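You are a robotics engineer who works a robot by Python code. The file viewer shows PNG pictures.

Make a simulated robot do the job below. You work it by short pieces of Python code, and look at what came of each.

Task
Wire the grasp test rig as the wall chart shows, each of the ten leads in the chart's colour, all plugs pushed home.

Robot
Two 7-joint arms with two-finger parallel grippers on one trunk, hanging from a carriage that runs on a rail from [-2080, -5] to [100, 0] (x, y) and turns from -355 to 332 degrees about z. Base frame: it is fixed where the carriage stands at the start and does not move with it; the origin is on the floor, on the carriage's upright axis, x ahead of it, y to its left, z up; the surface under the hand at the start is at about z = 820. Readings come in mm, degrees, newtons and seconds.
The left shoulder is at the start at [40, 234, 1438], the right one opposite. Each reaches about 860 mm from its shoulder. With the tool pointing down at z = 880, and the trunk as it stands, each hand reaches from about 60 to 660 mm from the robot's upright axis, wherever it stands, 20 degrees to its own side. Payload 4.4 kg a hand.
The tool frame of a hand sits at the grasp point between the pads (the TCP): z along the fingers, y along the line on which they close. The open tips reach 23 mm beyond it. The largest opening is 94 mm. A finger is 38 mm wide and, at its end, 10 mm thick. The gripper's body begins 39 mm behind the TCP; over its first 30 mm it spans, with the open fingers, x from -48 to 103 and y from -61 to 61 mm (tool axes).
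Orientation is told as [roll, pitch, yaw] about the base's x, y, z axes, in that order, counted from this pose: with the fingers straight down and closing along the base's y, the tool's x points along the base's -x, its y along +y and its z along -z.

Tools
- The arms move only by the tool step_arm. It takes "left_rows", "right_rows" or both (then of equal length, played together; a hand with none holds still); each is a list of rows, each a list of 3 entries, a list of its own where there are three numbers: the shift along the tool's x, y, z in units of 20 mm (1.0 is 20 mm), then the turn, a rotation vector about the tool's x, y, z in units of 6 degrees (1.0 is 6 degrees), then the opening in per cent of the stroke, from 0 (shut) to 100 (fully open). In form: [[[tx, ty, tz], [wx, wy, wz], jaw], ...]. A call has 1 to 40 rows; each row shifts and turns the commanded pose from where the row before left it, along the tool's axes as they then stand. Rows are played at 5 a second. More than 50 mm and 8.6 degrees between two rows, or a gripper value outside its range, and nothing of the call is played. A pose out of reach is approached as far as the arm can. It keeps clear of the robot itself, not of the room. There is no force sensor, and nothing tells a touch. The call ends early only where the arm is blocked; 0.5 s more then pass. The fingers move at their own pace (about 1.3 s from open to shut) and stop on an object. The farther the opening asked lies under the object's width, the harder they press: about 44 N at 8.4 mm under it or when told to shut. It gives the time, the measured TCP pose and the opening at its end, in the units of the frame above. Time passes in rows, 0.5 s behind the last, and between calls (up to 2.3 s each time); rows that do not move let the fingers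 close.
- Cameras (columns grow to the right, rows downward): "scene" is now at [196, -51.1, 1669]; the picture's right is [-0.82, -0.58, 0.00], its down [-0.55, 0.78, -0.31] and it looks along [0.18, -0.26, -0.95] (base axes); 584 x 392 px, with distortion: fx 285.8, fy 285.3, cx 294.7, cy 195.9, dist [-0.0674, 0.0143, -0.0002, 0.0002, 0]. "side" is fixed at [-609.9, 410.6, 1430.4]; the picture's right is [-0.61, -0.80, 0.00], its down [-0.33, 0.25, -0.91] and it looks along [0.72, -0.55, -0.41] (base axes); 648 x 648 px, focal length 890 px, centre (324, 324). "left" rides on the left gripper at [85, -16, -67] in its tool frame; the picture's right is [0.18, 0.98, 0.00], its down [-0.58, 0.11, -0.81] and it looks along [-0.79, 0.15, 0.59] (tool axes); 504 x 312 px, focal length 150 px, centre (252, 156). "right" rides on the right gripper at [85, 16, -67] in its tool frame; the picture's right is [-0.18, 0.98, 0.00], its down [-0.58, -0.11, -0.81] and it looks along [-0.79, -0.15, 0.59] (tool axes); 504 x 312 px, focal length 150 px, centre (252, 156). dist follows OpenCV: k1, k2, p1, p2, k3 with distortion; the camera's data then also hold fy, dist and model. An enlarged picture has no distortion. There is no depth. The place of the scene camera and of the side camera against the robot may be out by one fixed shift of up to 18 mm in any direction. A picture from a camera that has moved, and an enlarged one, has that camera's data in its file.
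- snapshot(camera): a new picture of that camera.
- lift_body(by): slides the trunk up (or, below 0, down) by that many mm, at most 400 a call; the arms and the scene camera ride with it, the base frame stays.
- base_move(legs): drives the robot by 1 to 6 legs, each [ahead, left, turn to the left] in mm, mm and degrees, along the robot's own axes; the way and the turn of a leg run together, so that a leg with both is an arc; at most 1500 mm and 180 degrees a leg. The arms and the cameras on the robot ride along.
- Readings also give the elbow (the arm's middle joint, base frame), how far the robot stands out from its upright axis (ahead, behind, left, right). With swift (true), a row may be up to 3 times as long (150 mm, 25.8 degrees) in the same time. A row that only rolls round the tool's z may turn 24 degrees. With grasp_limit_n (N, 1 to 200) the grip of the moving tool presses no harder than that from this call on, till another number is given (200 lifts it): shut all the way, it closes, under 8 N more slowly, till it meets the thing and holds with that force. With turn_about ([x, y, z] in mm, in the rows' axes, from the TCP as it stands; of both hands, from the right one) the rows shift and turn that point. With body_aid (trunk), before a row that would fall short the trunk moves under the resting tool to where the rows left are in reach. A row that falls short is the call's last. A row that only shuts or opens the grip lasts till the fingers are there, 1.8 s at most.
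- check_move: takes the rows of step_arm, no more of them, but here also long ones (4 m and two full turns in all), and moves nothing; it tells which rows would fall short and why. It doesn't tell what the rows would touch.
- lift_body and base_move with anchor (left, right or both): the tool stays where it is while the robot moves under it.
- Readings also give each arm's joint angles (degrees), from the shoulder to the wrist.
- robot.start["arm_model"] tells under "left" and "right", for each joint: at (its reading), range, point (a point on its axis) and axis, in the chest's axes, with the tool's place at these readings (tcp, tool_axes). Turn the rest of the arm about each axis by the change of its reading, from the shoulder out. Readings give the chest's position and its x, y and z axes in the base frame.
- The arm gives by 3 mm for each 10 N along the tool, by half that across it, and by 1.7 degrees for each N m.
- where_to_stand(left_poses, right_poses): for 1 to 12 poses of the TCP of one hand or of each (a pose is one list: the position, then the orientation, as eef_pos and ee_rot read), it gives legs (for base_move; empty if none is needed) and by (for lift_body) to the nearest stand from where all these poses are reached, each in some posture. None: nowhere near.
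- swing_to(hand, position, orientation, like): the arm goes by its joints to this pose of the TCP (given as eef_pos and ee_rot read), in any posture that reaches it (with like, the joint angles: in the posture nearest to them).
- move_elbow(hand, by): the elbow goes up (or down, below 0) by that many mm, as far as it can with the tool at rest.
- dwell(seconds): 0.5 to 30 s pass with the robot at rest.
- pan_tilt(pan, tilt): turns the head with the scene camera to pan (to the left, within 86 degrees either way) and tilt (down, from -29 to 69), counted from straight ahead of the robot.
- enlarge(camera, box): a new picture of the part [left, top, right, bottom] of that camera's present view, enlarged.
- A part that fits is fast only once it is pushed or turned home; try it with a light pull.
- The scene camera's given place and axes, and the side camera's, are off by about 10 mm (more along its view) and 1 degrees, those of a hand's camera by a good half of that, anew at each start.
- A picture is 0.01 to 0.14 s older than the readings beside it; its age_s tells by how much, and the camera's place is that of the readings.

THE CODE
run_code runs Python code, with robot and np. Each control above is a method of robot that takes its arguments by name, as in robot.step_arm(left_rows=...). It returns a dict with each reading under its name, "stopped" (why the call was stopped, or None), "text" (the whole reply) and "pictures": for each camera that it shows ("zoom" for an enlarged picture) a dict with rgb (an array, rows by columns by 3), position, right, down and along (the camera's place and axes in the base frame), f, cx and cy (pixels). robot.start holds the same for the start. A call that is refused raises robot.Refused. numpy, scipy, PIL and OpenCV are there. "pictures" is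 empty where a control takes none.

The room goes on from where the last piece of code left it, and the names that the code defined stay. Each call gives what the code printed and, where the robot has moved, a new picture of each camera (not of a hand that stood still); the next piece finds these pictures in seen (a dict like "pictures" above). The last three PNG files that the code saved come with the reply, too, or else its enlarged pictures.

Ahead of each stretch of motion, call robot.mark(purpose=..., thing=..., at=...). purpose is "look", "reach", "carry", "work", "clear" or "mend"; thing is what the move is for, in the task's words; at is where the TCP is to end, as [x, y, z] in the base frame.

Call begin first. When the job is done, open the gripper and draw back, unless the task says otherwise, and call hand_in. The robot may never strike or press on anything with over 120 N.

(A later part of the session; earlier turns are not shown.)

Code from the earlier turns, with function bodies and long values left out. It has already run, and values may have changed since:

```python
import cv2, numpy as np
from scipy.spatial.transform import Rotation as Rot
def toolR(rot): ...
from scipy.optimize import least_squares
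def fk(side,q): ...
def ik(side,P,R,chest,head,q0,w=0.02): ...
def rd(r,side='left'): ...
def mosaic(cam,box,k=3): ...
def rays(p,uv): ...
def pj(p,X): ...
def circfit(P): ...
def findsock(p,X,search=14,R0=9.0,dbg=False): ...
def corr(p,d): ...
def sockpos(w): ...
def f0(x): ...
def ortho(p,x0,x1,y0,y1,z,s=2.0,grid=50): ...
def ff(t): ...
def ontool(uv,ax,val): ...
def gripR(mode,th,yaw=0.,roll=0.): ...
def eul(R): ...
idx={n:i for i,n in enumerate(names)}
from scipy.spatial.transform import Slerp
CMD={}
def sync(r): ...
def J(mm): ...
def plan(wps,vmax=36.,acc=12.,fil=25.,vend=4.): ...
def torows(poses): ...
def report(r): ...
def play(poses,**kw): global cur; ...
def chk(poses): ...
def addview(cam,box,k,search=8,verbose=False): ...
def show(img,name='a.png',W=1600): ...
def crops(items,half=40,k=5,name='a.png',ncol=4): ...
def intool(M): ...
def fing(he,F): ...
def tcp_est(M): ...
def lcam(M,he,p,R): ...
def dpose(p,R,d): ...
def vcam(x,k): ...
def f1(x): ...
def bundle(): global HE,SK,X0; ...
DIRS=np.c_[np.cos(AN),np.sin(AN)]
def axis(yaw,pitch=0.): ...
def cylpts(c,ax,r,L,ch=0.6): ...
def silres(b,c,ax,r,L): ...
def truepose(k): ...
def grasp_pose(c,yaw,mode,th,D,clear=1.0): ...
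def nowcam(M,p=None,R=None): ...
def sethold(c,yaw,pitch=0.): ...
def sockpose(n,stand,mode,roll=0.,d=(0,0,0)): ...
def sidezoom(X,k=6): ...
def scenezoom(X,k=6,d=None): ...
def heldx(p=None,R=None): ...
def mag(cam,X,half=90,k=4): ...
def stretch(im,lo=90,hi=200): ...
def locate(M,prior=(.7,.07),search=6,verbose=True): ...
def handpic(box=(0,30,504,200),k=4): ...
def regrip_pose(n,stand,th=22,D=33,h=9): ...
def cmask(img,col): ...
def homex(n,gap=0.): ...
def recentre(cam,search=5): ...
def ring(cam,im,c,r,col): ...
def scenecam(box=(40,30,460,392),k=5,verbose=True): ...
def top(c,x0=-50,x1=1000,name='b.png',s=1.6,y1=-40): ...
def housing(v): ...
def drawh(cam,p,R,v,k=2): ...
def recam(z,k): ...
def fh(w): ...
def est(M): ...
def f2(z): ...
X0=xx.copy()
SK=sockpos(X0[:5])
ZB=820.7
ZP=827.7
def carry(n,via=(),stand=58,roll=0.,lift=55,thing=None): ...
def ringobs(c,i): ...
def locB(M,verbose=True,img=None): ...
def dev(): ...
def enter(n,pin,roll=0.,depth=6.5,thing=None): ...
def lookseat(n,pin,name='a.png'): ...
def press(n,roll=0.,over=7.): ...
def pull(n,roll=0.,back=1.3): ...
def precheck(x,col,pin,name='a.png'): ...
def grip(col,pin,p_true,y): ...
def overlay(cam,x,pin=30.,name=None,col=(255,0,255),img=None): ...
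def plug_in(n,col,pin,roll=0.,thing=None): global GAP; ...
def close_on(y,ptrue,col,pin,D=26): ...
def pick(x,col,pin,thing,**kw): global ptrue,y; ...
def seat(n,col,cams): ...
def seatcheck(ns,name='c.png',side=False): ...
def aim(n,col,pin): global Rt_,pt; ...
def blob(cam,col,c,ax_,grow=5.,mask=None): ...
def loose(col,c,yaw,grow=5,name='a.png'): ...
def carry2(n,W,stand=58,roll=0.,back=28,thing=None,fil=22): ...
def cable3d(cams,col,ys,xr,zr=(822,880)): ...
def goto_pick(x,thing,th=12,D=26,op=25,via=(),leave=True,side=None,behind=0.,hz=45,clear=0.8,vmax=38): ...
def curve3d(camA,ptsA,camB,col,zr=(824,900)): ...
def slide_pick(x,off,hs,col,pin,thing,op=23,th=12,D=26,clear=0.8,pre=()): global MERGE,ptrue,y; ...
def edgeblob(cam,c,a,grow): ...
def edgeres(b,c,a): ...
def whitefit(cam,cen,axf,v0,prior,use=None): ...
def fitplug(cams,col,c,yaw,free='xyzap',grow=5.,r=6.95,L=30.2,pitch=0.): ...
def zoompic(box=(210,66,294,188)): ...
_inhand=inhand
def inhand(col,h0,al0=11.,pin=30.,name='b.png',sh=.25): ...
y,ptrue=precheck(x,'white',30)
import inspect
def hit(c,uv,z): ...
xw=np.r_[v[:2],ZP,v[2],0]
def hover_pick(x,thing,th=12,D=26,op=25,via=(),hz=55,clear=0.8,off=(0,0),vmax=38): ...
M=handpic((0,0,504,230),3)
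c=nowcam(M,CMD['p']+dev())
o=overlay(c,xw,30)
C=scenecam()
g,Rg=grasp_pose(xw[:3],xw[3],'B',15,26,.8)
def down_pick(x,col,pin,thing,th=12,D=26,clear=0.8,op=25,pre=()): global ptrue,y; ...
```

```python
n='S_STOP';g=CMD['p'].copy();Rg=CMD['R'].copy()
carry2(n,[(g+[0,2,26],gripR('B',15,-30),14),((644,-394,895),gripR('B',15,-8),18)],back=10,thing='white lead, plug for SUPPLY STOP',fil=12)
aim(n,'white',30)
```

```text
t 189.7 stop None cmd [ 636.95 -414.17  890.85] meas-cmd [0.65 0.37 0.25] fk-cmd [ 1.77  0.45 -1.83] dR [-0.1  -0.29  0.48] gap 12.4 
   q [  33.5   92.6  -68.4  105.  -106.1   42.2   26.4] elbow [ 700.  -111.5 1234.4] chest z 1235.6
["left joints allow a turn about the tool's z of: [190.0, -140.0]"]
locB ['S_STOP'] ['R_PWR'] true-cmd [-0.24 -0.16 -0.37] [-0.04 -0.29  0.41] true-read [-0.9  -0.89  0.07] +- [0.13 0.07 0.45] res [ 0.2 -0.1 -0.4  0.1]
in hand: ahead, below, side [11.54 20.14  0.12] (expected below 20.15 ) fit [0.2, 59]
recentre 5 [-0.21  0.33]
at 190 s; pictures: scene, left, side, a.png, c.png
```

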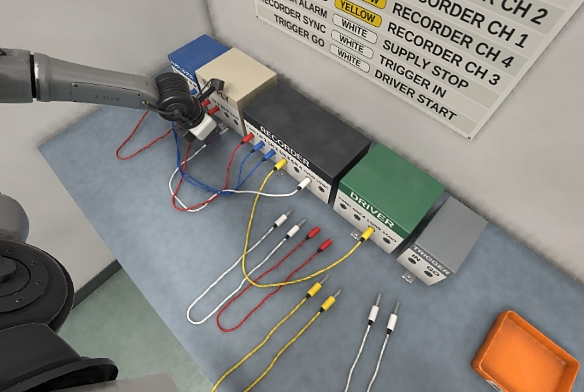

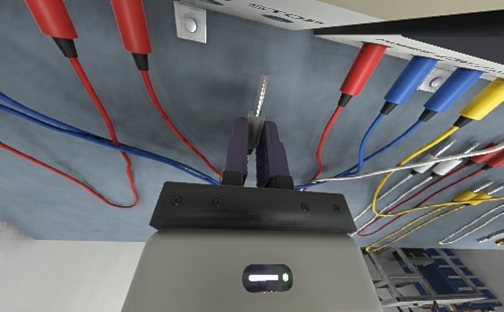

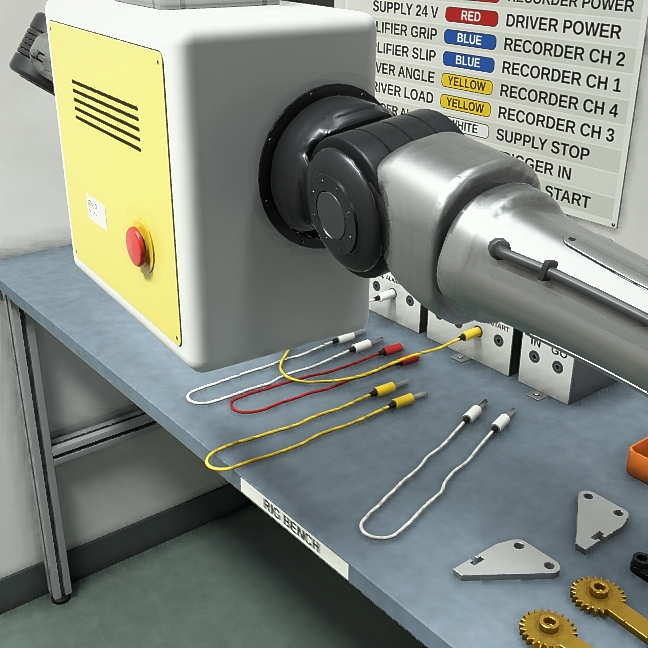

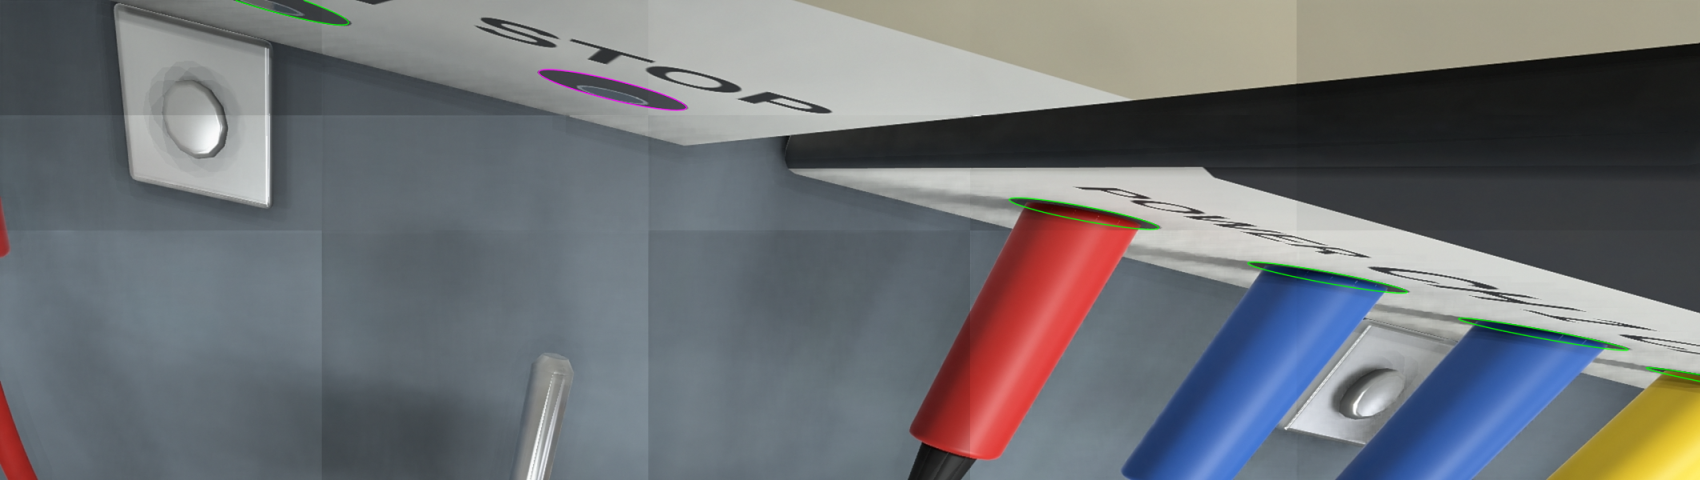

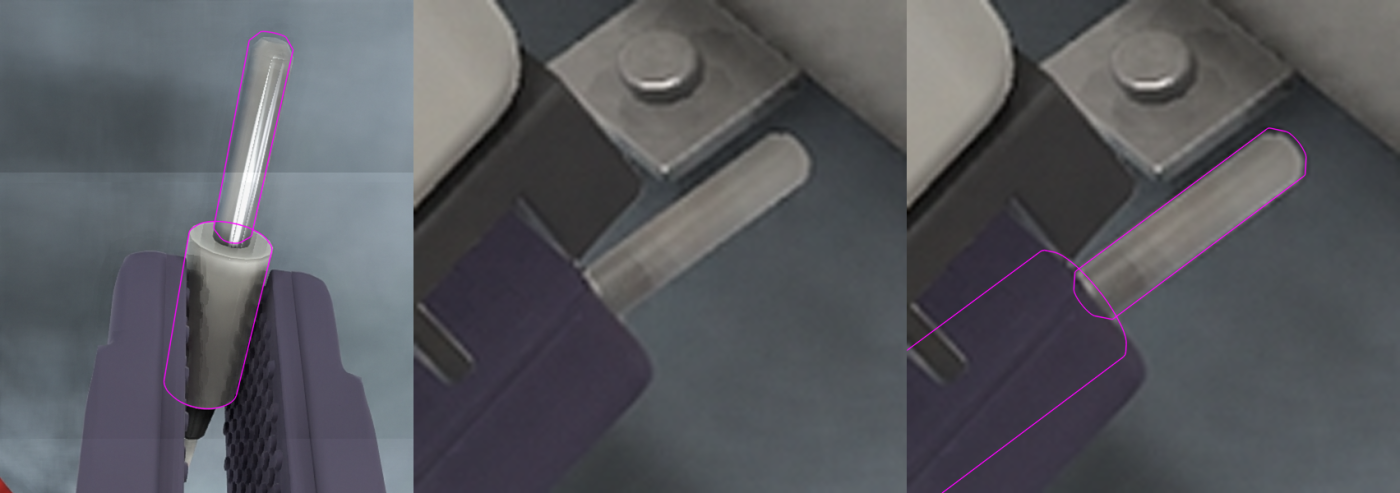

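```python
print(plug_in(n,'white',30,thing='white lead, plug for SUPPLY STOP'))
C=scenecam();top(C)
```

```text
t 191.6 stop None cmd [ 637.01 -448.65  890.84] meas-cmd [-0.11  0.15 -0.44] fk-cmd [ 1.12  0.6  -0.97] dR [-0.    0.1   0.07] gap 12.4 
   q [  35.5   88.   -65.6   99.7 -103.8   46.6   22.3] elbow [ 696.3 -129.1 1209.5] chest z 1235.5
["left joints allow a turn about the tool's z of: [190.0, -150.0]"]
give [ 0.26  0.62 -0.39]
t 193.2 stop None cmd [ 637.06 -479.15  890.84] meas-cmd [-0.76  7.75  0.66] fk-cmd [-0.7   6.06 -1.06] dR [ 0.5  -0.1   0.02] gap 12.4 
   q [  41.4   84.   -68.2   94.7 -102.7   50.1   19.6] elbow [ 689.3 -148.2 1193.8] chest z 1237.6
["left joints allow a turn about the tool's z of: [190.0, -150.0]"]
give [-0.07  7.    0.05] => gap -0.0
recentre 2 [-0.08  0.3 ]
t 193.9 stop None cmd [ 637.05 -470.86  890.84] meas-cmd [-0.95 -0.34  0.36] fk-cmd [ 0.03 -1.45 -0.29] dR [ 0.1  -0.1   0.12] gap 12.4 
   q [  40.9   84.6  -68.4   95.5 -103.3   49.2   20.5] elbow [ 691.6 -146.5 1196.8] chest z 1238.0
["left joints allow a turn about the tool's z of: [190.0, -150.0]"]
moved on pull [-0.27  0.05  0.07]
True
scene 10 [-0.42 -0.07  0.84 -0.   -0.04  0.01]
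at 194 s; pictures: scene, left, side, a.png, b.png
```

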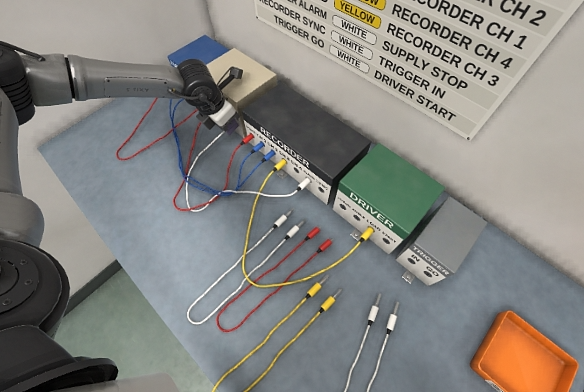

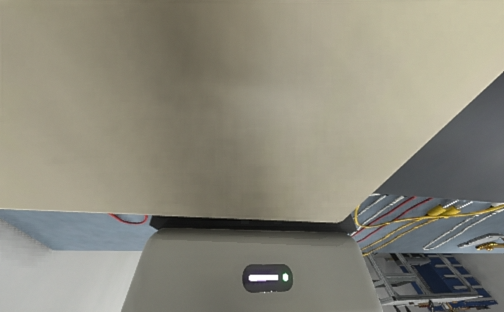

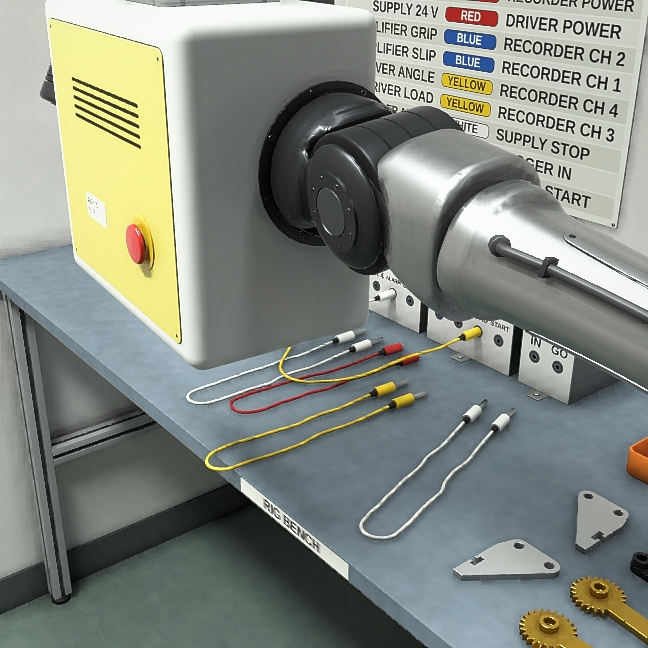

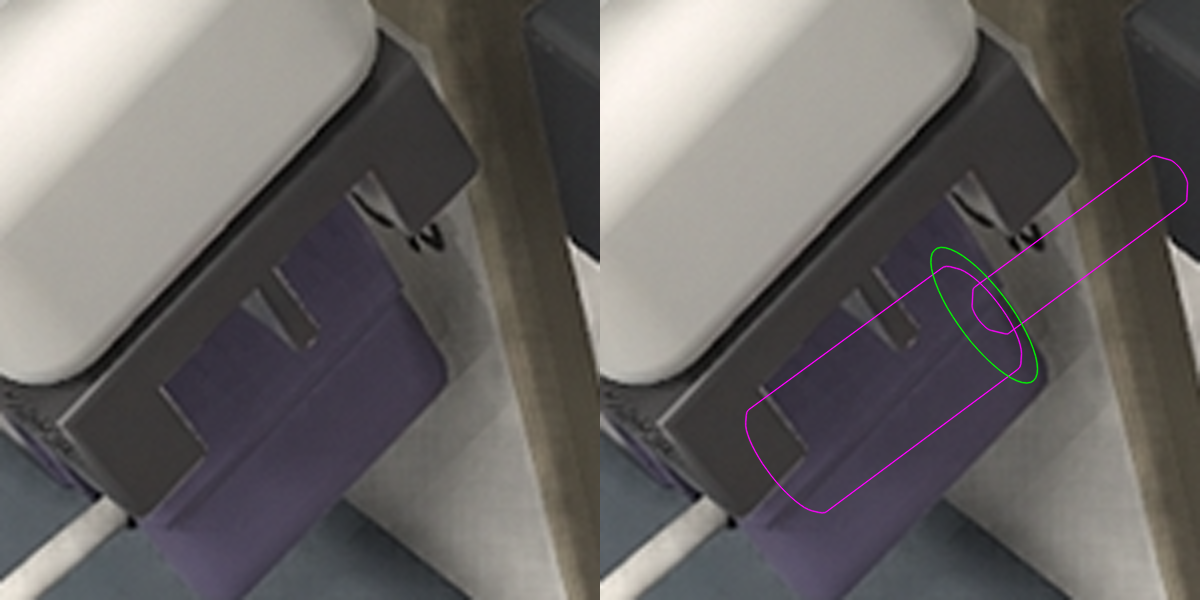

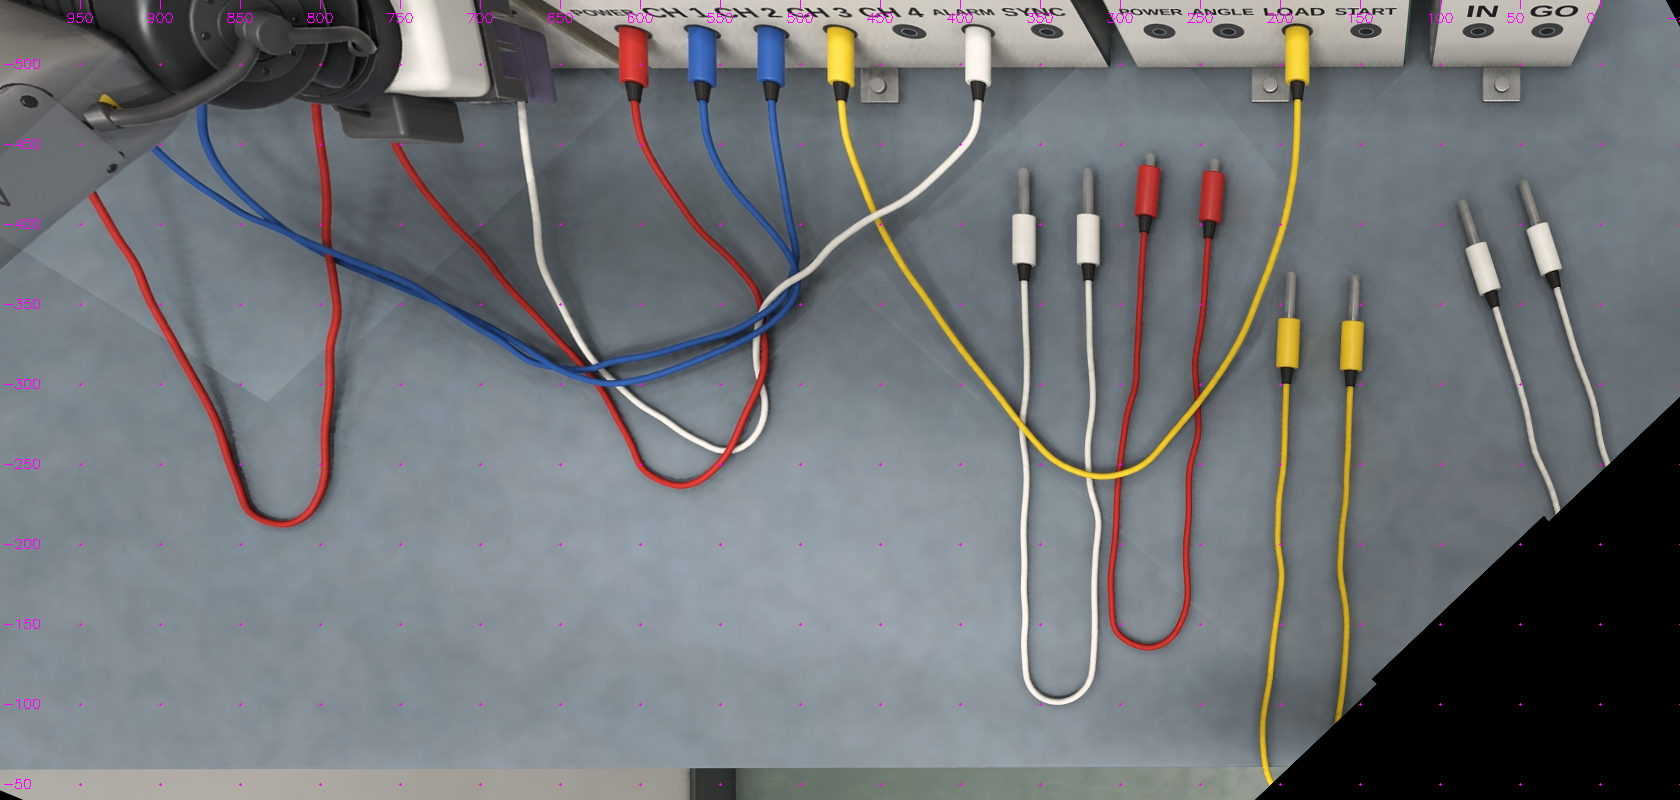

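```python
r3B=loose('red',(242.6,-416.1),-4.6,name='a.png');r3A=loose('red',(282.6,-419.6),-5,name='c.png')
print(SK[idx['D_PWR']],SK[idx['D_ANGLE']],SK[idx['R_SYNC']],SK[idx['S_24']],X0[:4])
S_=sidezoom(np.r_[205,-400,850]);show(S_['rgb'],'b.png')
cable3d([C,S_],'yellow',[-440,-420,-400,-380,-360],(180,230))
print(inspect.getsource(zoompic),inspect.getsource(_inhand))
```

```text
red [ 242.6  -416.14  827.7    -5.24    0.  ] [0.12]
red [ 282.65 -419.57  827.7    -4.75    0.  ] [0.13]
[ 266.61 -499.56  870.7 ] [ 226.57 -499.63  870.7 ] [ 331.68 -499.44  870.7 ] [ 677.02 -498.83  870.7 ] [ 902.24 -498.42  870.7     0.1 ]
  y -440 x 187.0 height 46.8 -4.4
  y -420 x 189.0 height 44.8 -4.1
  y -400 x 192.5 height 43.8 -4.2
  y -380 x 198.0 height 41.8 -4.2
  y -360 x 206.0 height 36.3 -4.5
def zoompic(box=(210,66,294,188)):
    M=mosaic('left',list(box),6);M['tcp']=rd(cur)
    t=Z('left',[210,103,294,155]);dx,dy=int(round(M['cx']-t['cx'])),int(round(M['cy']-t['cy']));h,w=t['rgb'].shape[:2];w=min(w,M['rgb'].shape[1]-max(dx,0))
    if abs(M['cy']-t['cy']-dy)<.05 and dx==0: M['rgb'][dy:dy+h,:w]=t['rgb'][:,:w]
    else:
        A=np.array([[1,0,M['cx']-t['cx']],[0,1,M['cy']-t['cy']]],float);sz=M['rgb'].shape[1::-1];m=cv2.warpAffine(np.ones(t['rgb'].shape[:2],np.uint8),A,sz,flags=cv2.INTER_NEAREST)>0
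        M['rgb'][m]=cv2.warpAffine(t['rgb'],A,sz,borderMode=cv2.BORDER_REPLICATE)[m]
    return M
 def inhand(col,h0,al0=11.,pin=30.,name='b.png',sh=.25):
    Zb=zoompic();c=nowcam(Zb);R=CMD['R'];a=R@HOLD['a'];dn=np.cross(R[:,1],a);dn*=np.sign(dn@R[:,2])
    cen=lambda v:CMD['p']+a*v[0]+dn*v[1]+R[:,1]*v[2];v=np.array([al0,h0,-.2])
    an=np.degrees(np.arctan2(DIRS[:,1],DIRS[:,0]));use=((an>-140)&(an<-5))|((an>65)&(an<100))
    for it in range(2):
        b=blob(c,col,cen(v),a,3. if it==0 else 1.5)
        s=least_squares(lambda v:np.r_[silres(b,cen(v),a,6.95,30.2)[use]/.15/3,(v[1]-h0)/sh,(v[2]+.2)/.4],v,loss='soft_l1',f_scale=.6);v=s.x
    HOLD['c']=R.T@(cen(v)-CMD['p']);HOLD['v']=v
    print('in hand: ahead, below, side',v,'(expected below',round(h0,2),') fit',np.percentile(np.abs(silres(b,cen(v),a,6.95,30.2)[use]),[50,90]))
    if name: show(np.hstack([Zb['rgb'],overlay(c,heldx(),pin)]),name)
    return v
at 194 s; pictures: a.png, c.png, b.png
```

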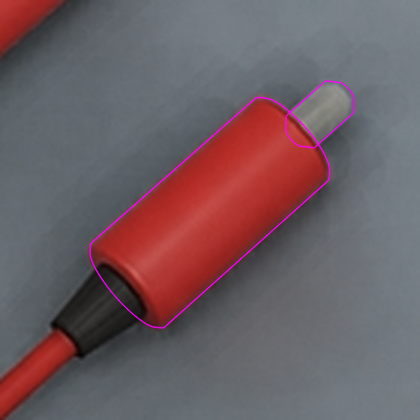

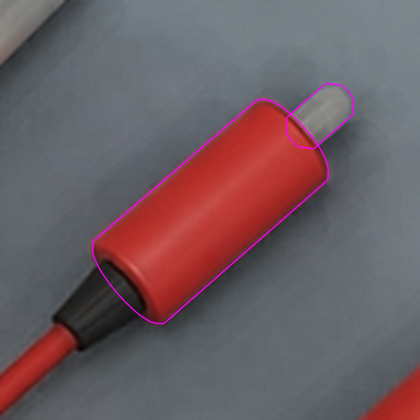

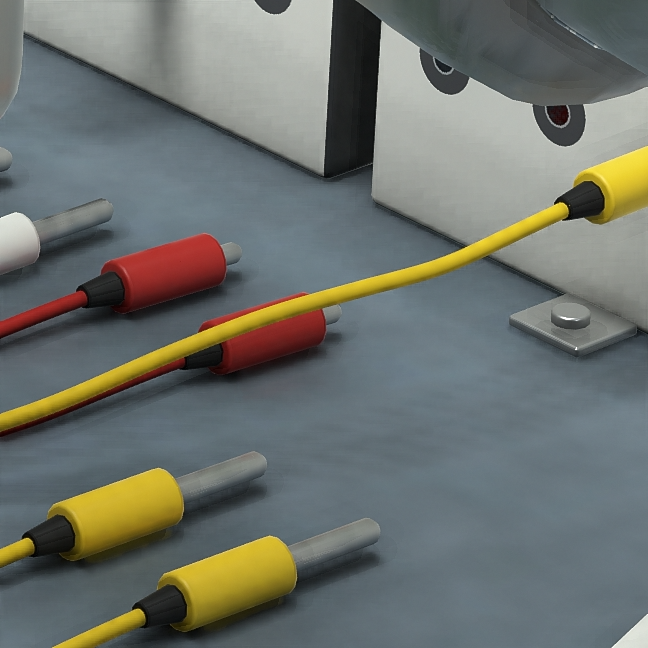

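```python
hover_pick(r3B,'red lead, plug for DRIVER POWER',th=13,D=33,via=[(450,-392,935)],hz=45)
C=scenecam();
p=CMD['p']+dev();R=CMD['R']
z=scenezoom(p+R@[90,-16,-85],d=C['d']);m=mag(z,p+R@[90,-16,-85],110,3)
S_=sidezoom(p+R@[90,-16,-85]);show(np.hstack([m['rgb'][:648],S_['rgb'][:648]]),'a.png')
seatcheck(['S_STOP','S_12','S_5','A_SLIP','A_GRIP','A_PWR'])
```

```text
t 198.5 stop None cmd [ 244.25 -398.21  893.18] meas-cmd [-2.15  0.51  2.12] fk-cmd [-1.84  0.7   1.87] dR [-0.07  0.3  -0.03] gap 24.5 
   q [  44.3   47.5  -73.1  128.7 -137.2   90.2   74.8] elbow [ 563.8 -279.7 1050. ] chest z 1239.4
["left joints allow a turn about the tool's z of: [280.0, -140.0]"]
scene 15 [-0.46 -0.14  0.9  -0.   -0.03  0.02]
{'S_STOP': [(-2.6, 1.41)], 'S_12': [(-0.78, 0.2)], 'S_5': [(-0.66, 0.15)], 'A_SLIP': [(-0.66, 0.26)], 'A_GRIP': [(-0.57, 0.13)], 'A_PWR': [(-0.52, 0.19)]}
at 198 s; pictures: scene, left, side, a.png, c.png
```

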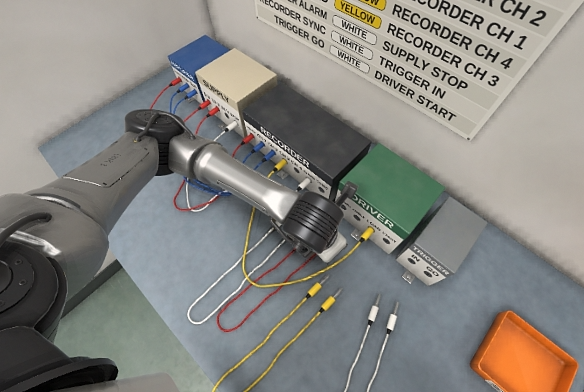

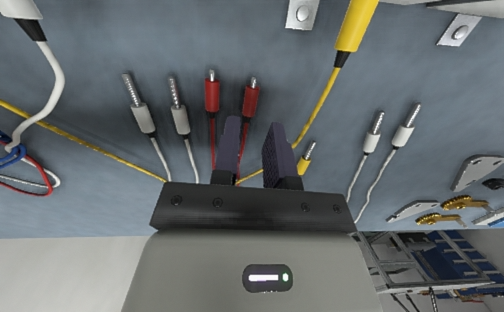

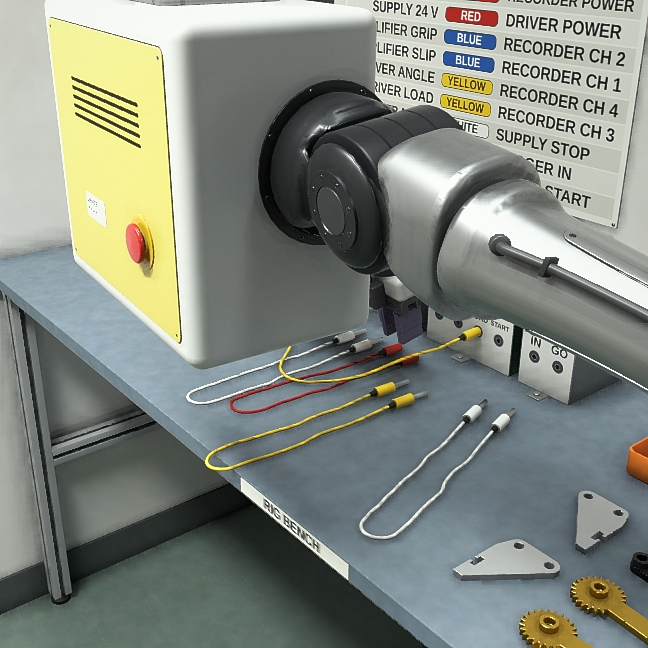

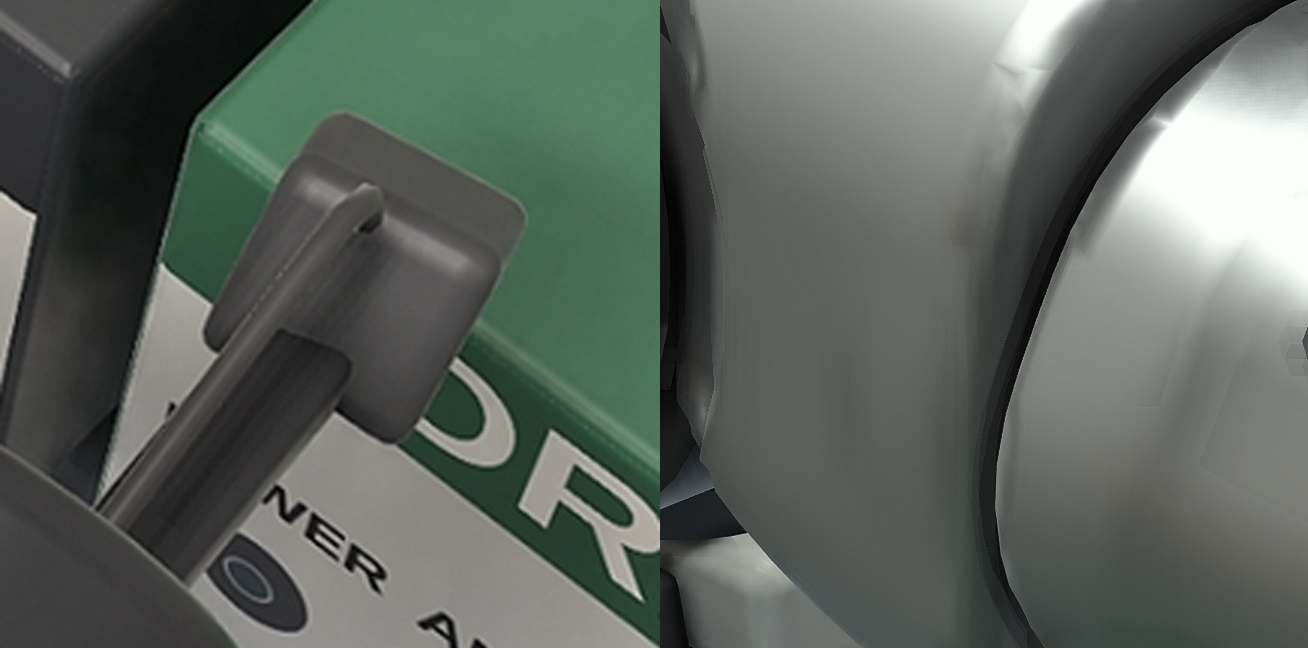

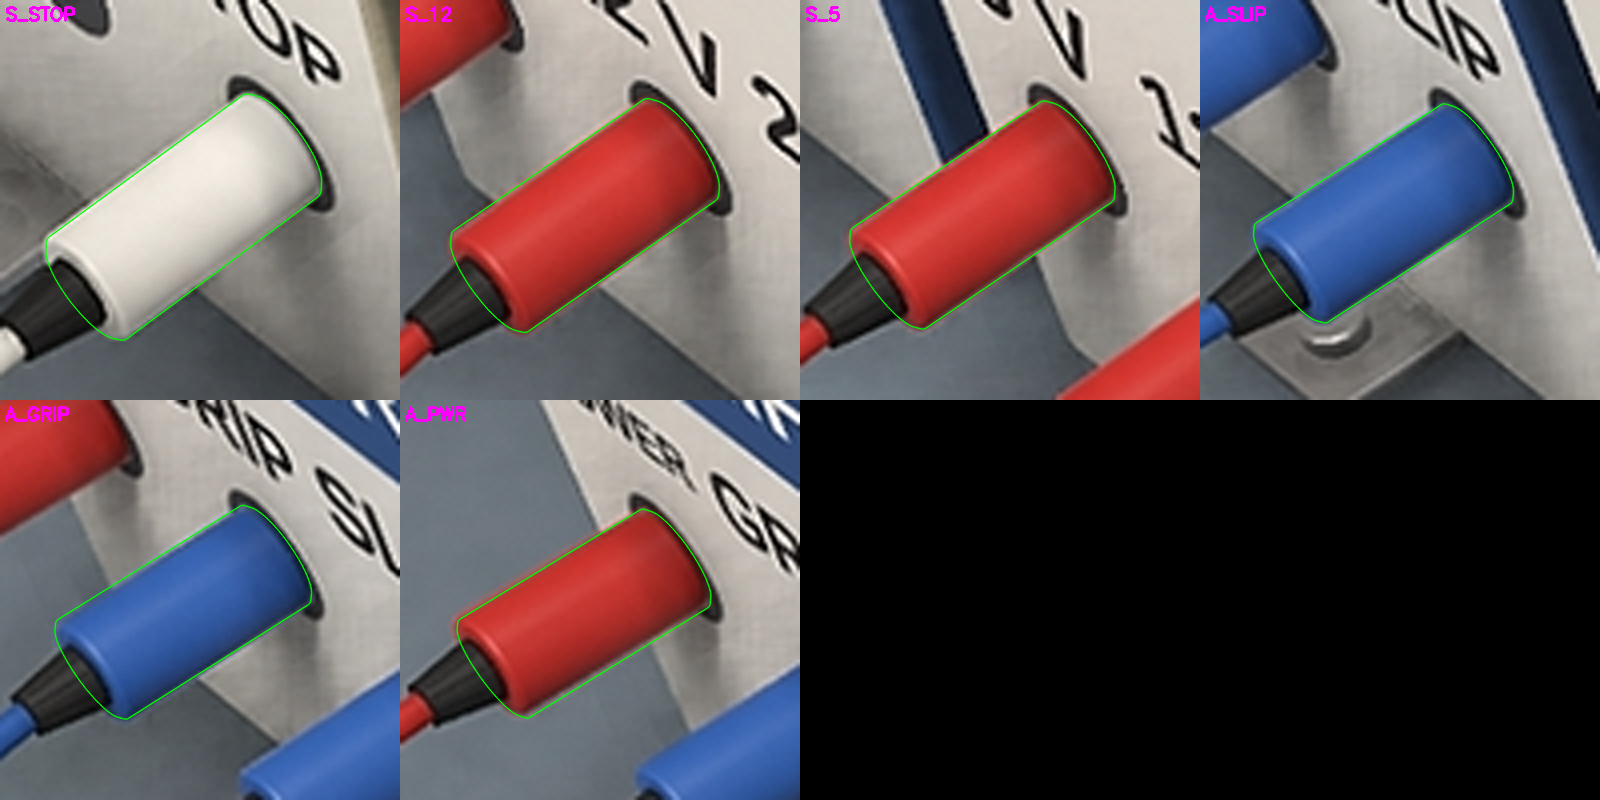

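```python
hc=nowcam(handpic((240,150,264,165),2),p)
U=np.array([(335,106),(535,214),(296,150),(506,268),(197,345),(400,453)],float)
def corners(v):
    w,h,f0,b0,ou=v;o=hc['position']+hc['down']*ou
    return np.array([o+sx*w*hc['right']+sy*h*hc['down']-dd*hc['along'] for sx,sy,dd in [(-1,-1,f0),(1,-1,f0),(-1,-1,b0),(1,-1,b0),(-1,1,b0),(1,1,b0)]])
s=least_squares(lambda v:np.r_[(pj(m,corners(v))-U).ravel(),v[4]*3],[14,14,0,22,0.]);print(s.x,s.fun.round(0));K=corners(s.x);print(K-[0,0,45+ZB]);HK=(K-p)@R;print(HK)
print('clearance',K[:,1].min()-SK[idx['D_PWR']][1])
```

```text
[12.19 21.51 14.65  3.52  7.07] [ 30.  11.  26.  20.  22.  55.   6.  54. -28. -68. -26. -49.  21.]
[[ 268.43 -494.99  122.64]
 [ 244.17 -497.09  123.85]
 [ 267.38 -487.78  114.23]
 [ 243.13 -489.88  115.44]
 [ 265.96 -455.23  142.32]
 [ 241.7  -457.34  143.53]]
[[113.61 -34.52 -69.58]
 [118.08 -10.56 -69.79]
 [104.82 -32.82 -62.98]
 [109.29  -8.86 -63.19]
 [ 79.68 -28.43 -97.61]
 [ 84.16  -4.47 -97.81]]
clearance 2.463933725855725
at 198 s; pictures: 1686_zoom.png
```

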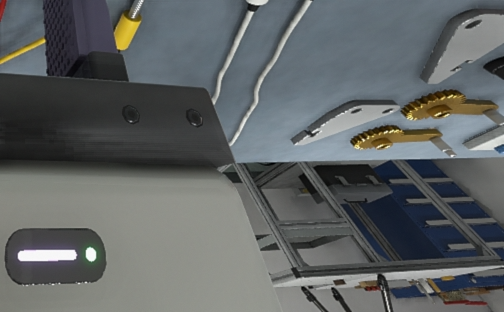

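```python
print(hc['position']-[0,0,45+ZB+1.9],p)
for uv in [(345,111),(524,212),(300,155),(500,265),(205,340),(400,443)]:
    print(uv,[hit(m,uv,ZB+46.9+h)[:2].round(1).tolist() for h in (100,110,120,130,140)])
o=m['rgb'].copy()
for k,col in (('right',(255,0,0)),('down',(0,255,0)),('along',(0,0,255))):
    u=pj(m,np.array([hc['position'],hc['position']+hc[k]*15]));cv2.line(o,tuple(np.int32(u[0])),tuple(np.int32(u[1])),col,2)
show(o,'a.png')
```

```text
[ 254.44 -475.62  119.7 ] [ 242.72 -397.19  894.99]
(345, 111) [[275.9, -506.1], [273.2, -500.3], [270.6, -494.5], [268.0, -488.7], [265.4, -482.9]]
(524, 212) [[253.4, -509.4], [251.2, -503.6], [249.1, -497.7], [246.9, -491.8], [244.7, -485.9]]
(300, 155) [[275.9, -498.2], [273.3, -492.6], [270.7, -486.9], [268.1, -481.3], [265.5, -475.7]]
(500, 265) [[251.2, -502.3], [249.1, -496.5], [246.9, -490.8], [244.8, -485.1], [242.7, -479.4]]
(205, 340) [[268.8, -472.9], [266.3, -467.7], [263.8, -462.6], [261.4, -457.5], [258.9, -452.3]]
(400, 443) [[245.5, -477.4], [243.5, -472.2], [241.5, -467.0], [239.5, -461.7], [237.5, -456.5]]
at 198 s; pictures: a.png
```

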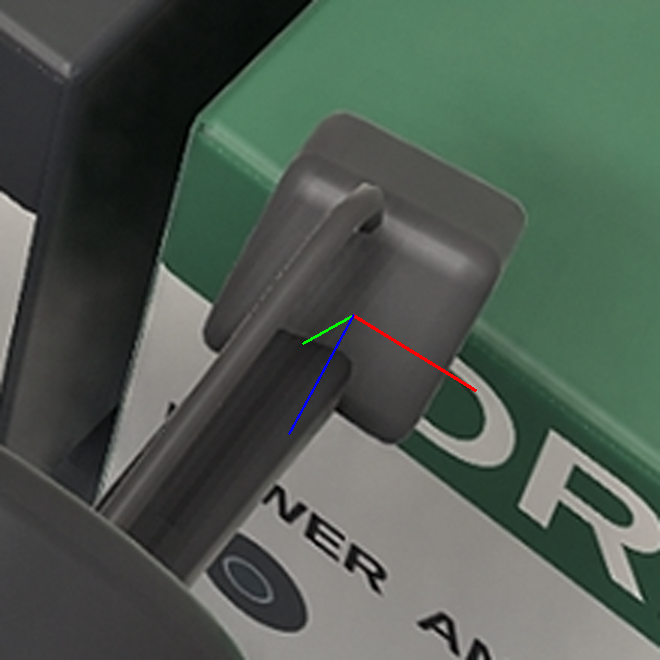

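```python
down_pick(r3B,'red',9.5,'red lead, plug for DRIVER POWER',th=14,D=32.5,clear=0.3)
```

```text
t 199.7 stop None cmd [ 244.2  -398.71  847.91] meas-cmd [-0.9   0.71  2.69] fk-cmd [-1.27  0.74  2.9 ] dR [ 0.22  0.17 -0.11] gap 24.5 
   q [  40.5   46.7  -75.2  124.1 -142.9   85.1   73.6] elbow [ 560.3 -271.  1030.6] chest z 1239.4
["left joints allow a turn about the tool's z of: [290.0, -130.0]"]
plug seen at [ 242.64 -415.13  827.7    -4.72    0.  ] [0.21] tool frame [11.33 -0.87 27.04] TCP z over plug 23.5
NOT CLOSING [11.33 -0.87 27.04] 17.54472057921606
at 200 s; pictures: scene, left, side, a.png
```

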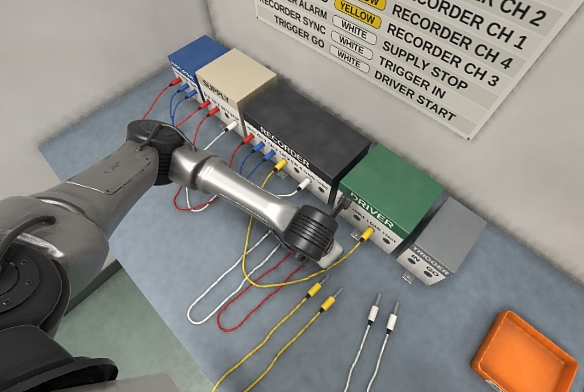

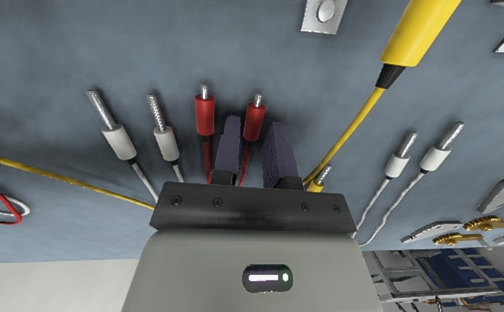

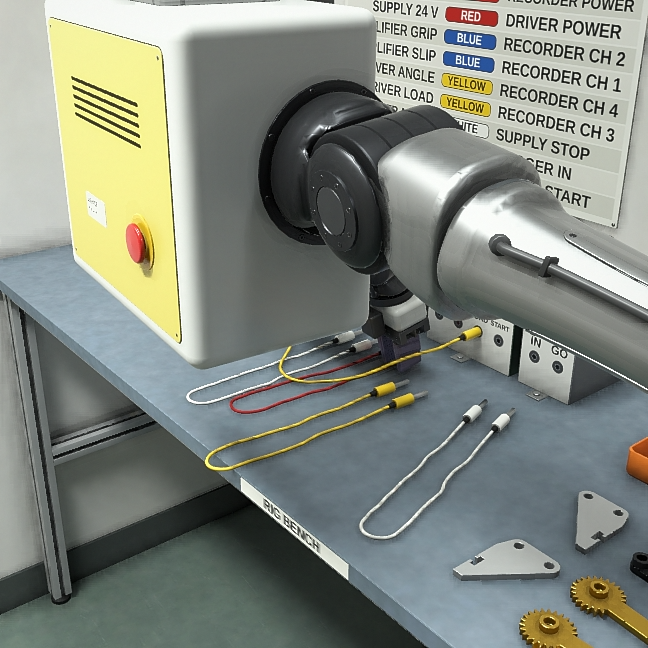

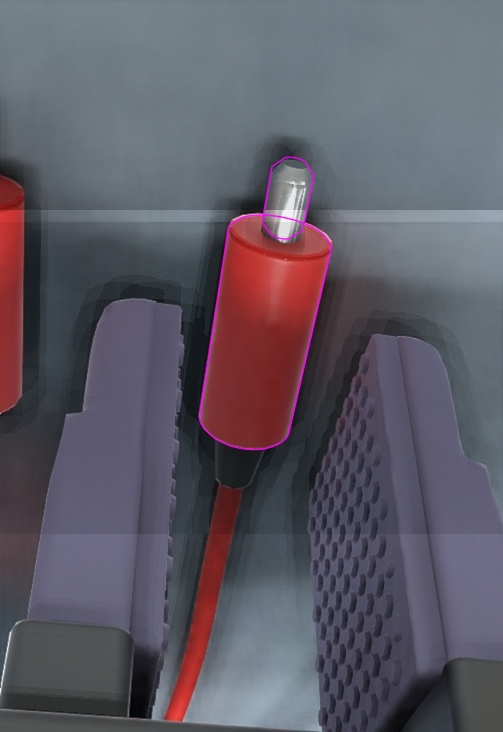

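```python
def locloose(items,box=(130,60,300,170)):
    M=handpic(box,6);p=CMD['p']+dev();d=np.zeros(3)
    for it in range(2):
        c=nowcam(M,p+d);B=[(blob(c,col,x[:3],axis(x[3]),3.),x) for col,x in items]
        def f(d):
            c=nowcam(M,p+d);return np.concatenate([((pj(c,cylpts(x[:3],axis(x[3]),6.95,30.2))@DIRS.T).max(0)-b['h'])/b['px'] for b,x in B])
        s=least_squares(f,d,loss='soft_l1',f_scale=.3);d=s.x
    print('true-read',d,'true',p+d,'res',np.percentile(np.abs(s.fun),[50,90]),'over plug',p[2]+d[2]-ZP);return p+d
pp=locloose([('red',r3A),('red',r3B)])
z=scenezoom(p+R@[90,-16,-85]-[0,0,45],d=C['d']);m=mag(z,p+R@[90,-16,-85]-[0,0,45],110,3)
S_=sidezoom(CMD['p']-[0,0,15]);mm=mag(S_,CMD['p']-[0,0,10],110,3);show(np.hstack([m['rgb'],mm['rgb']]),'a.png')
```

```text
true-read [-0.08 -0.58 -0.62] true [ 243.3  -398.16  850.58] res [0.13 0.28] over plug 22.880450901738186
at 200 s; pictures: a.png
```

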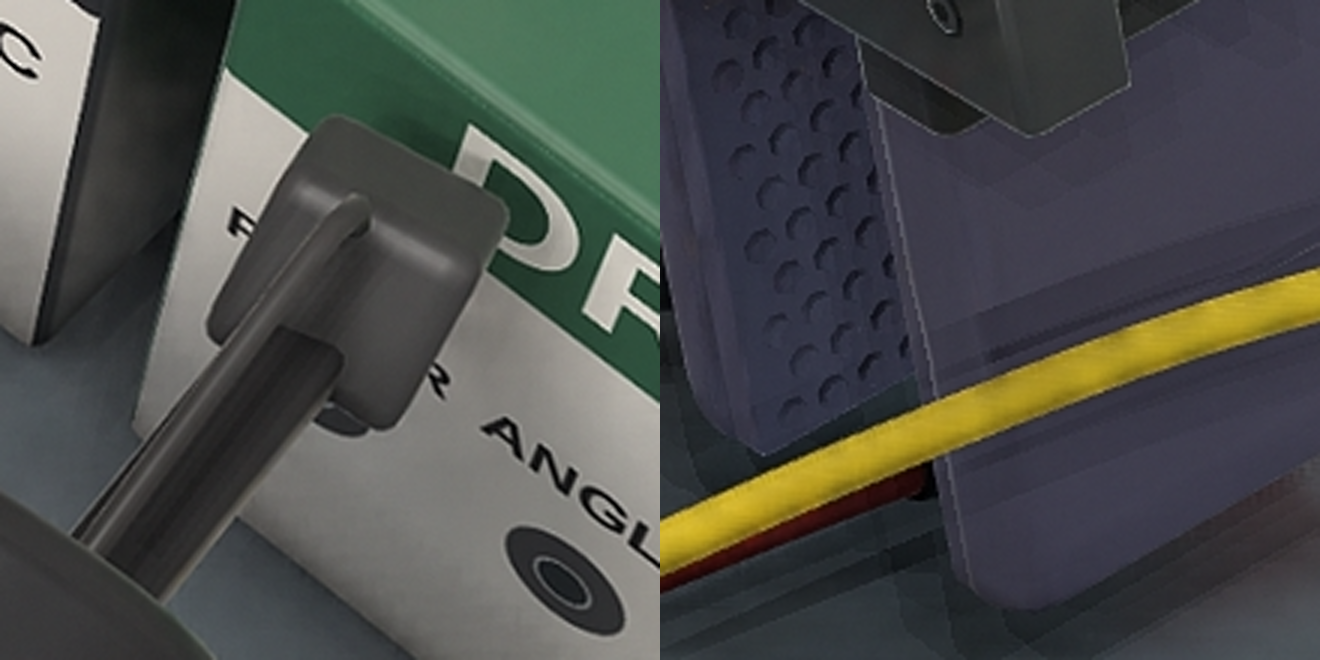

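```python
close_on(r3B,pp,'red',9.5,D=32.5)
```

```text
t 200.7 stop None cmd [ 244.2  -398.71  844.53] meas-cmd [-0.9   0.11  2.77] fk-cmd [-1.11  0.66  2.84] dR [-0.26  0.41 -0.06] gap 12.1 
   q [  40.    46.8  -75.3  123.9 -143.8   84.3   73.7] elbow [ 559.6 -269.7 1033.5] chest z 1239.4
["left joints allow a turn about the tool's z of: [290.0, -130.0]"]
in hand: ahead, below, side [17.3  19.97 -0.04] (expected below 20.14 ) fit [0.13 0.33]
at 201 s; pictures: scene, left, side, b.png
```

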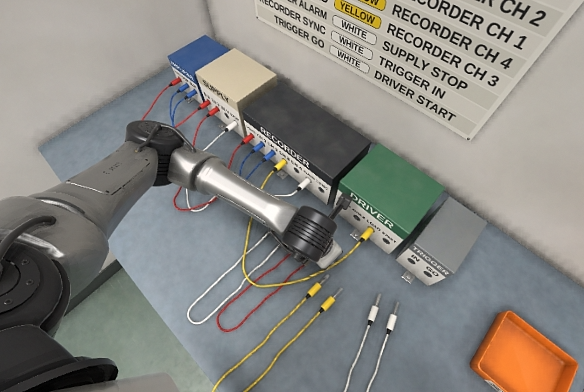

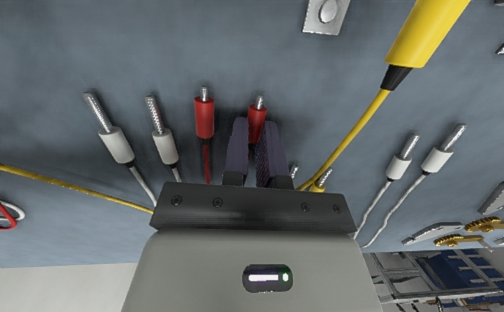

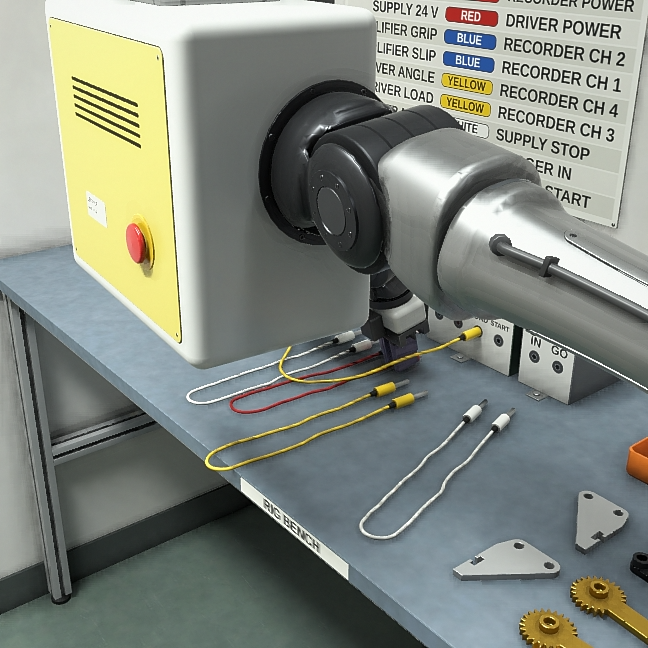

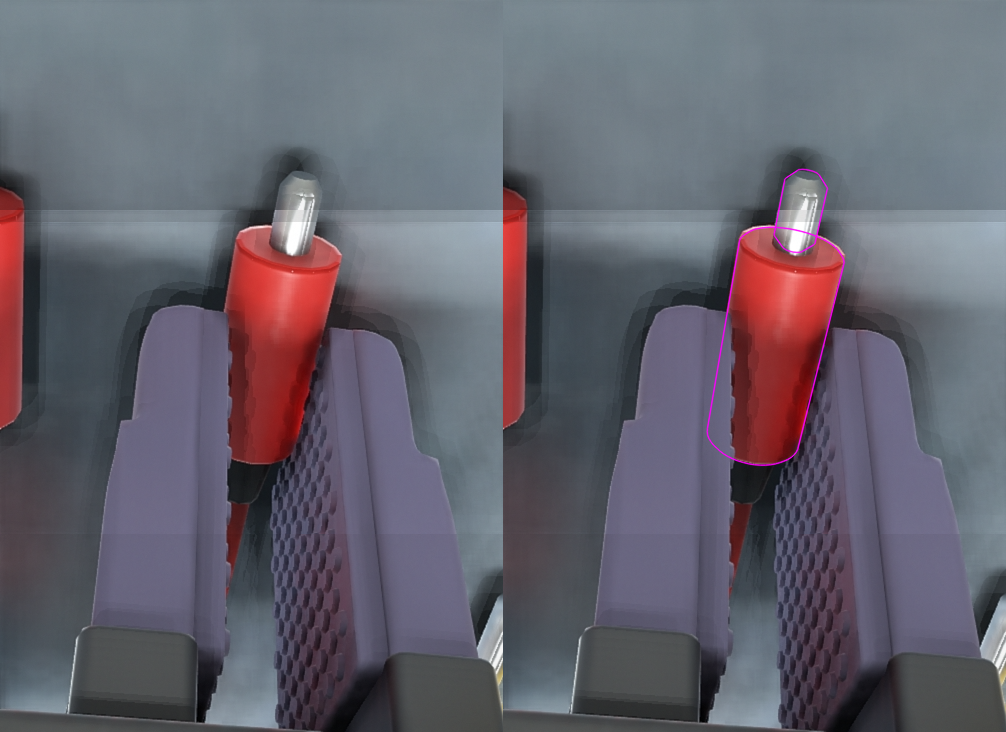

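```python
n='D_PWR';CMD['p']=CMD['p']+[-0.8,0.5,2.3];g=CMD['p'].copy();Rg=CMD['R'].copy()
carry2(n,[(g+[2,4,28],Rg,14),((262,-394,893),None,16)],back=9,thing='red lead, plug for DRIVER POWER',fil=12)
aim(n,'red',9.5)
```

```text
t 202.3 stop None cmd [ 266.41 -409.06  890.67] meas-cmd [-1.91  0.66 -0.37] fk-cmd [-1.12  1.69 -0.38] dR [-0.    0.29 -0.17] gap 12.1 
   q [  43.5   50.4  -72.   127.7 -137.7   88.4   77.2] elbow [ 582.6 -268.5 1053.9] chest z 1238.3
["left joints allow a turn about the tool's z of: [290.0, -130.0]"]
locB ['D_ANGLE', 'D_START'] ['D_LOAD'] true-cmd [-0.31  0.82 -0.06] [ 0.01  0.31 -0.16] true-read [ 0.91 -0.7   0.15] +- [0.15 0.06 0.23] res [-0.3 -0.1  0.2 -0.1  0.   0.2]
in hand: ahead, below, side [17.36 19.96 -0.07] (expected below 19.97 ) fit [0.09 0.19]
recentre 0
at 202 s; pictures: scene, left, side, a.png, c.png
```

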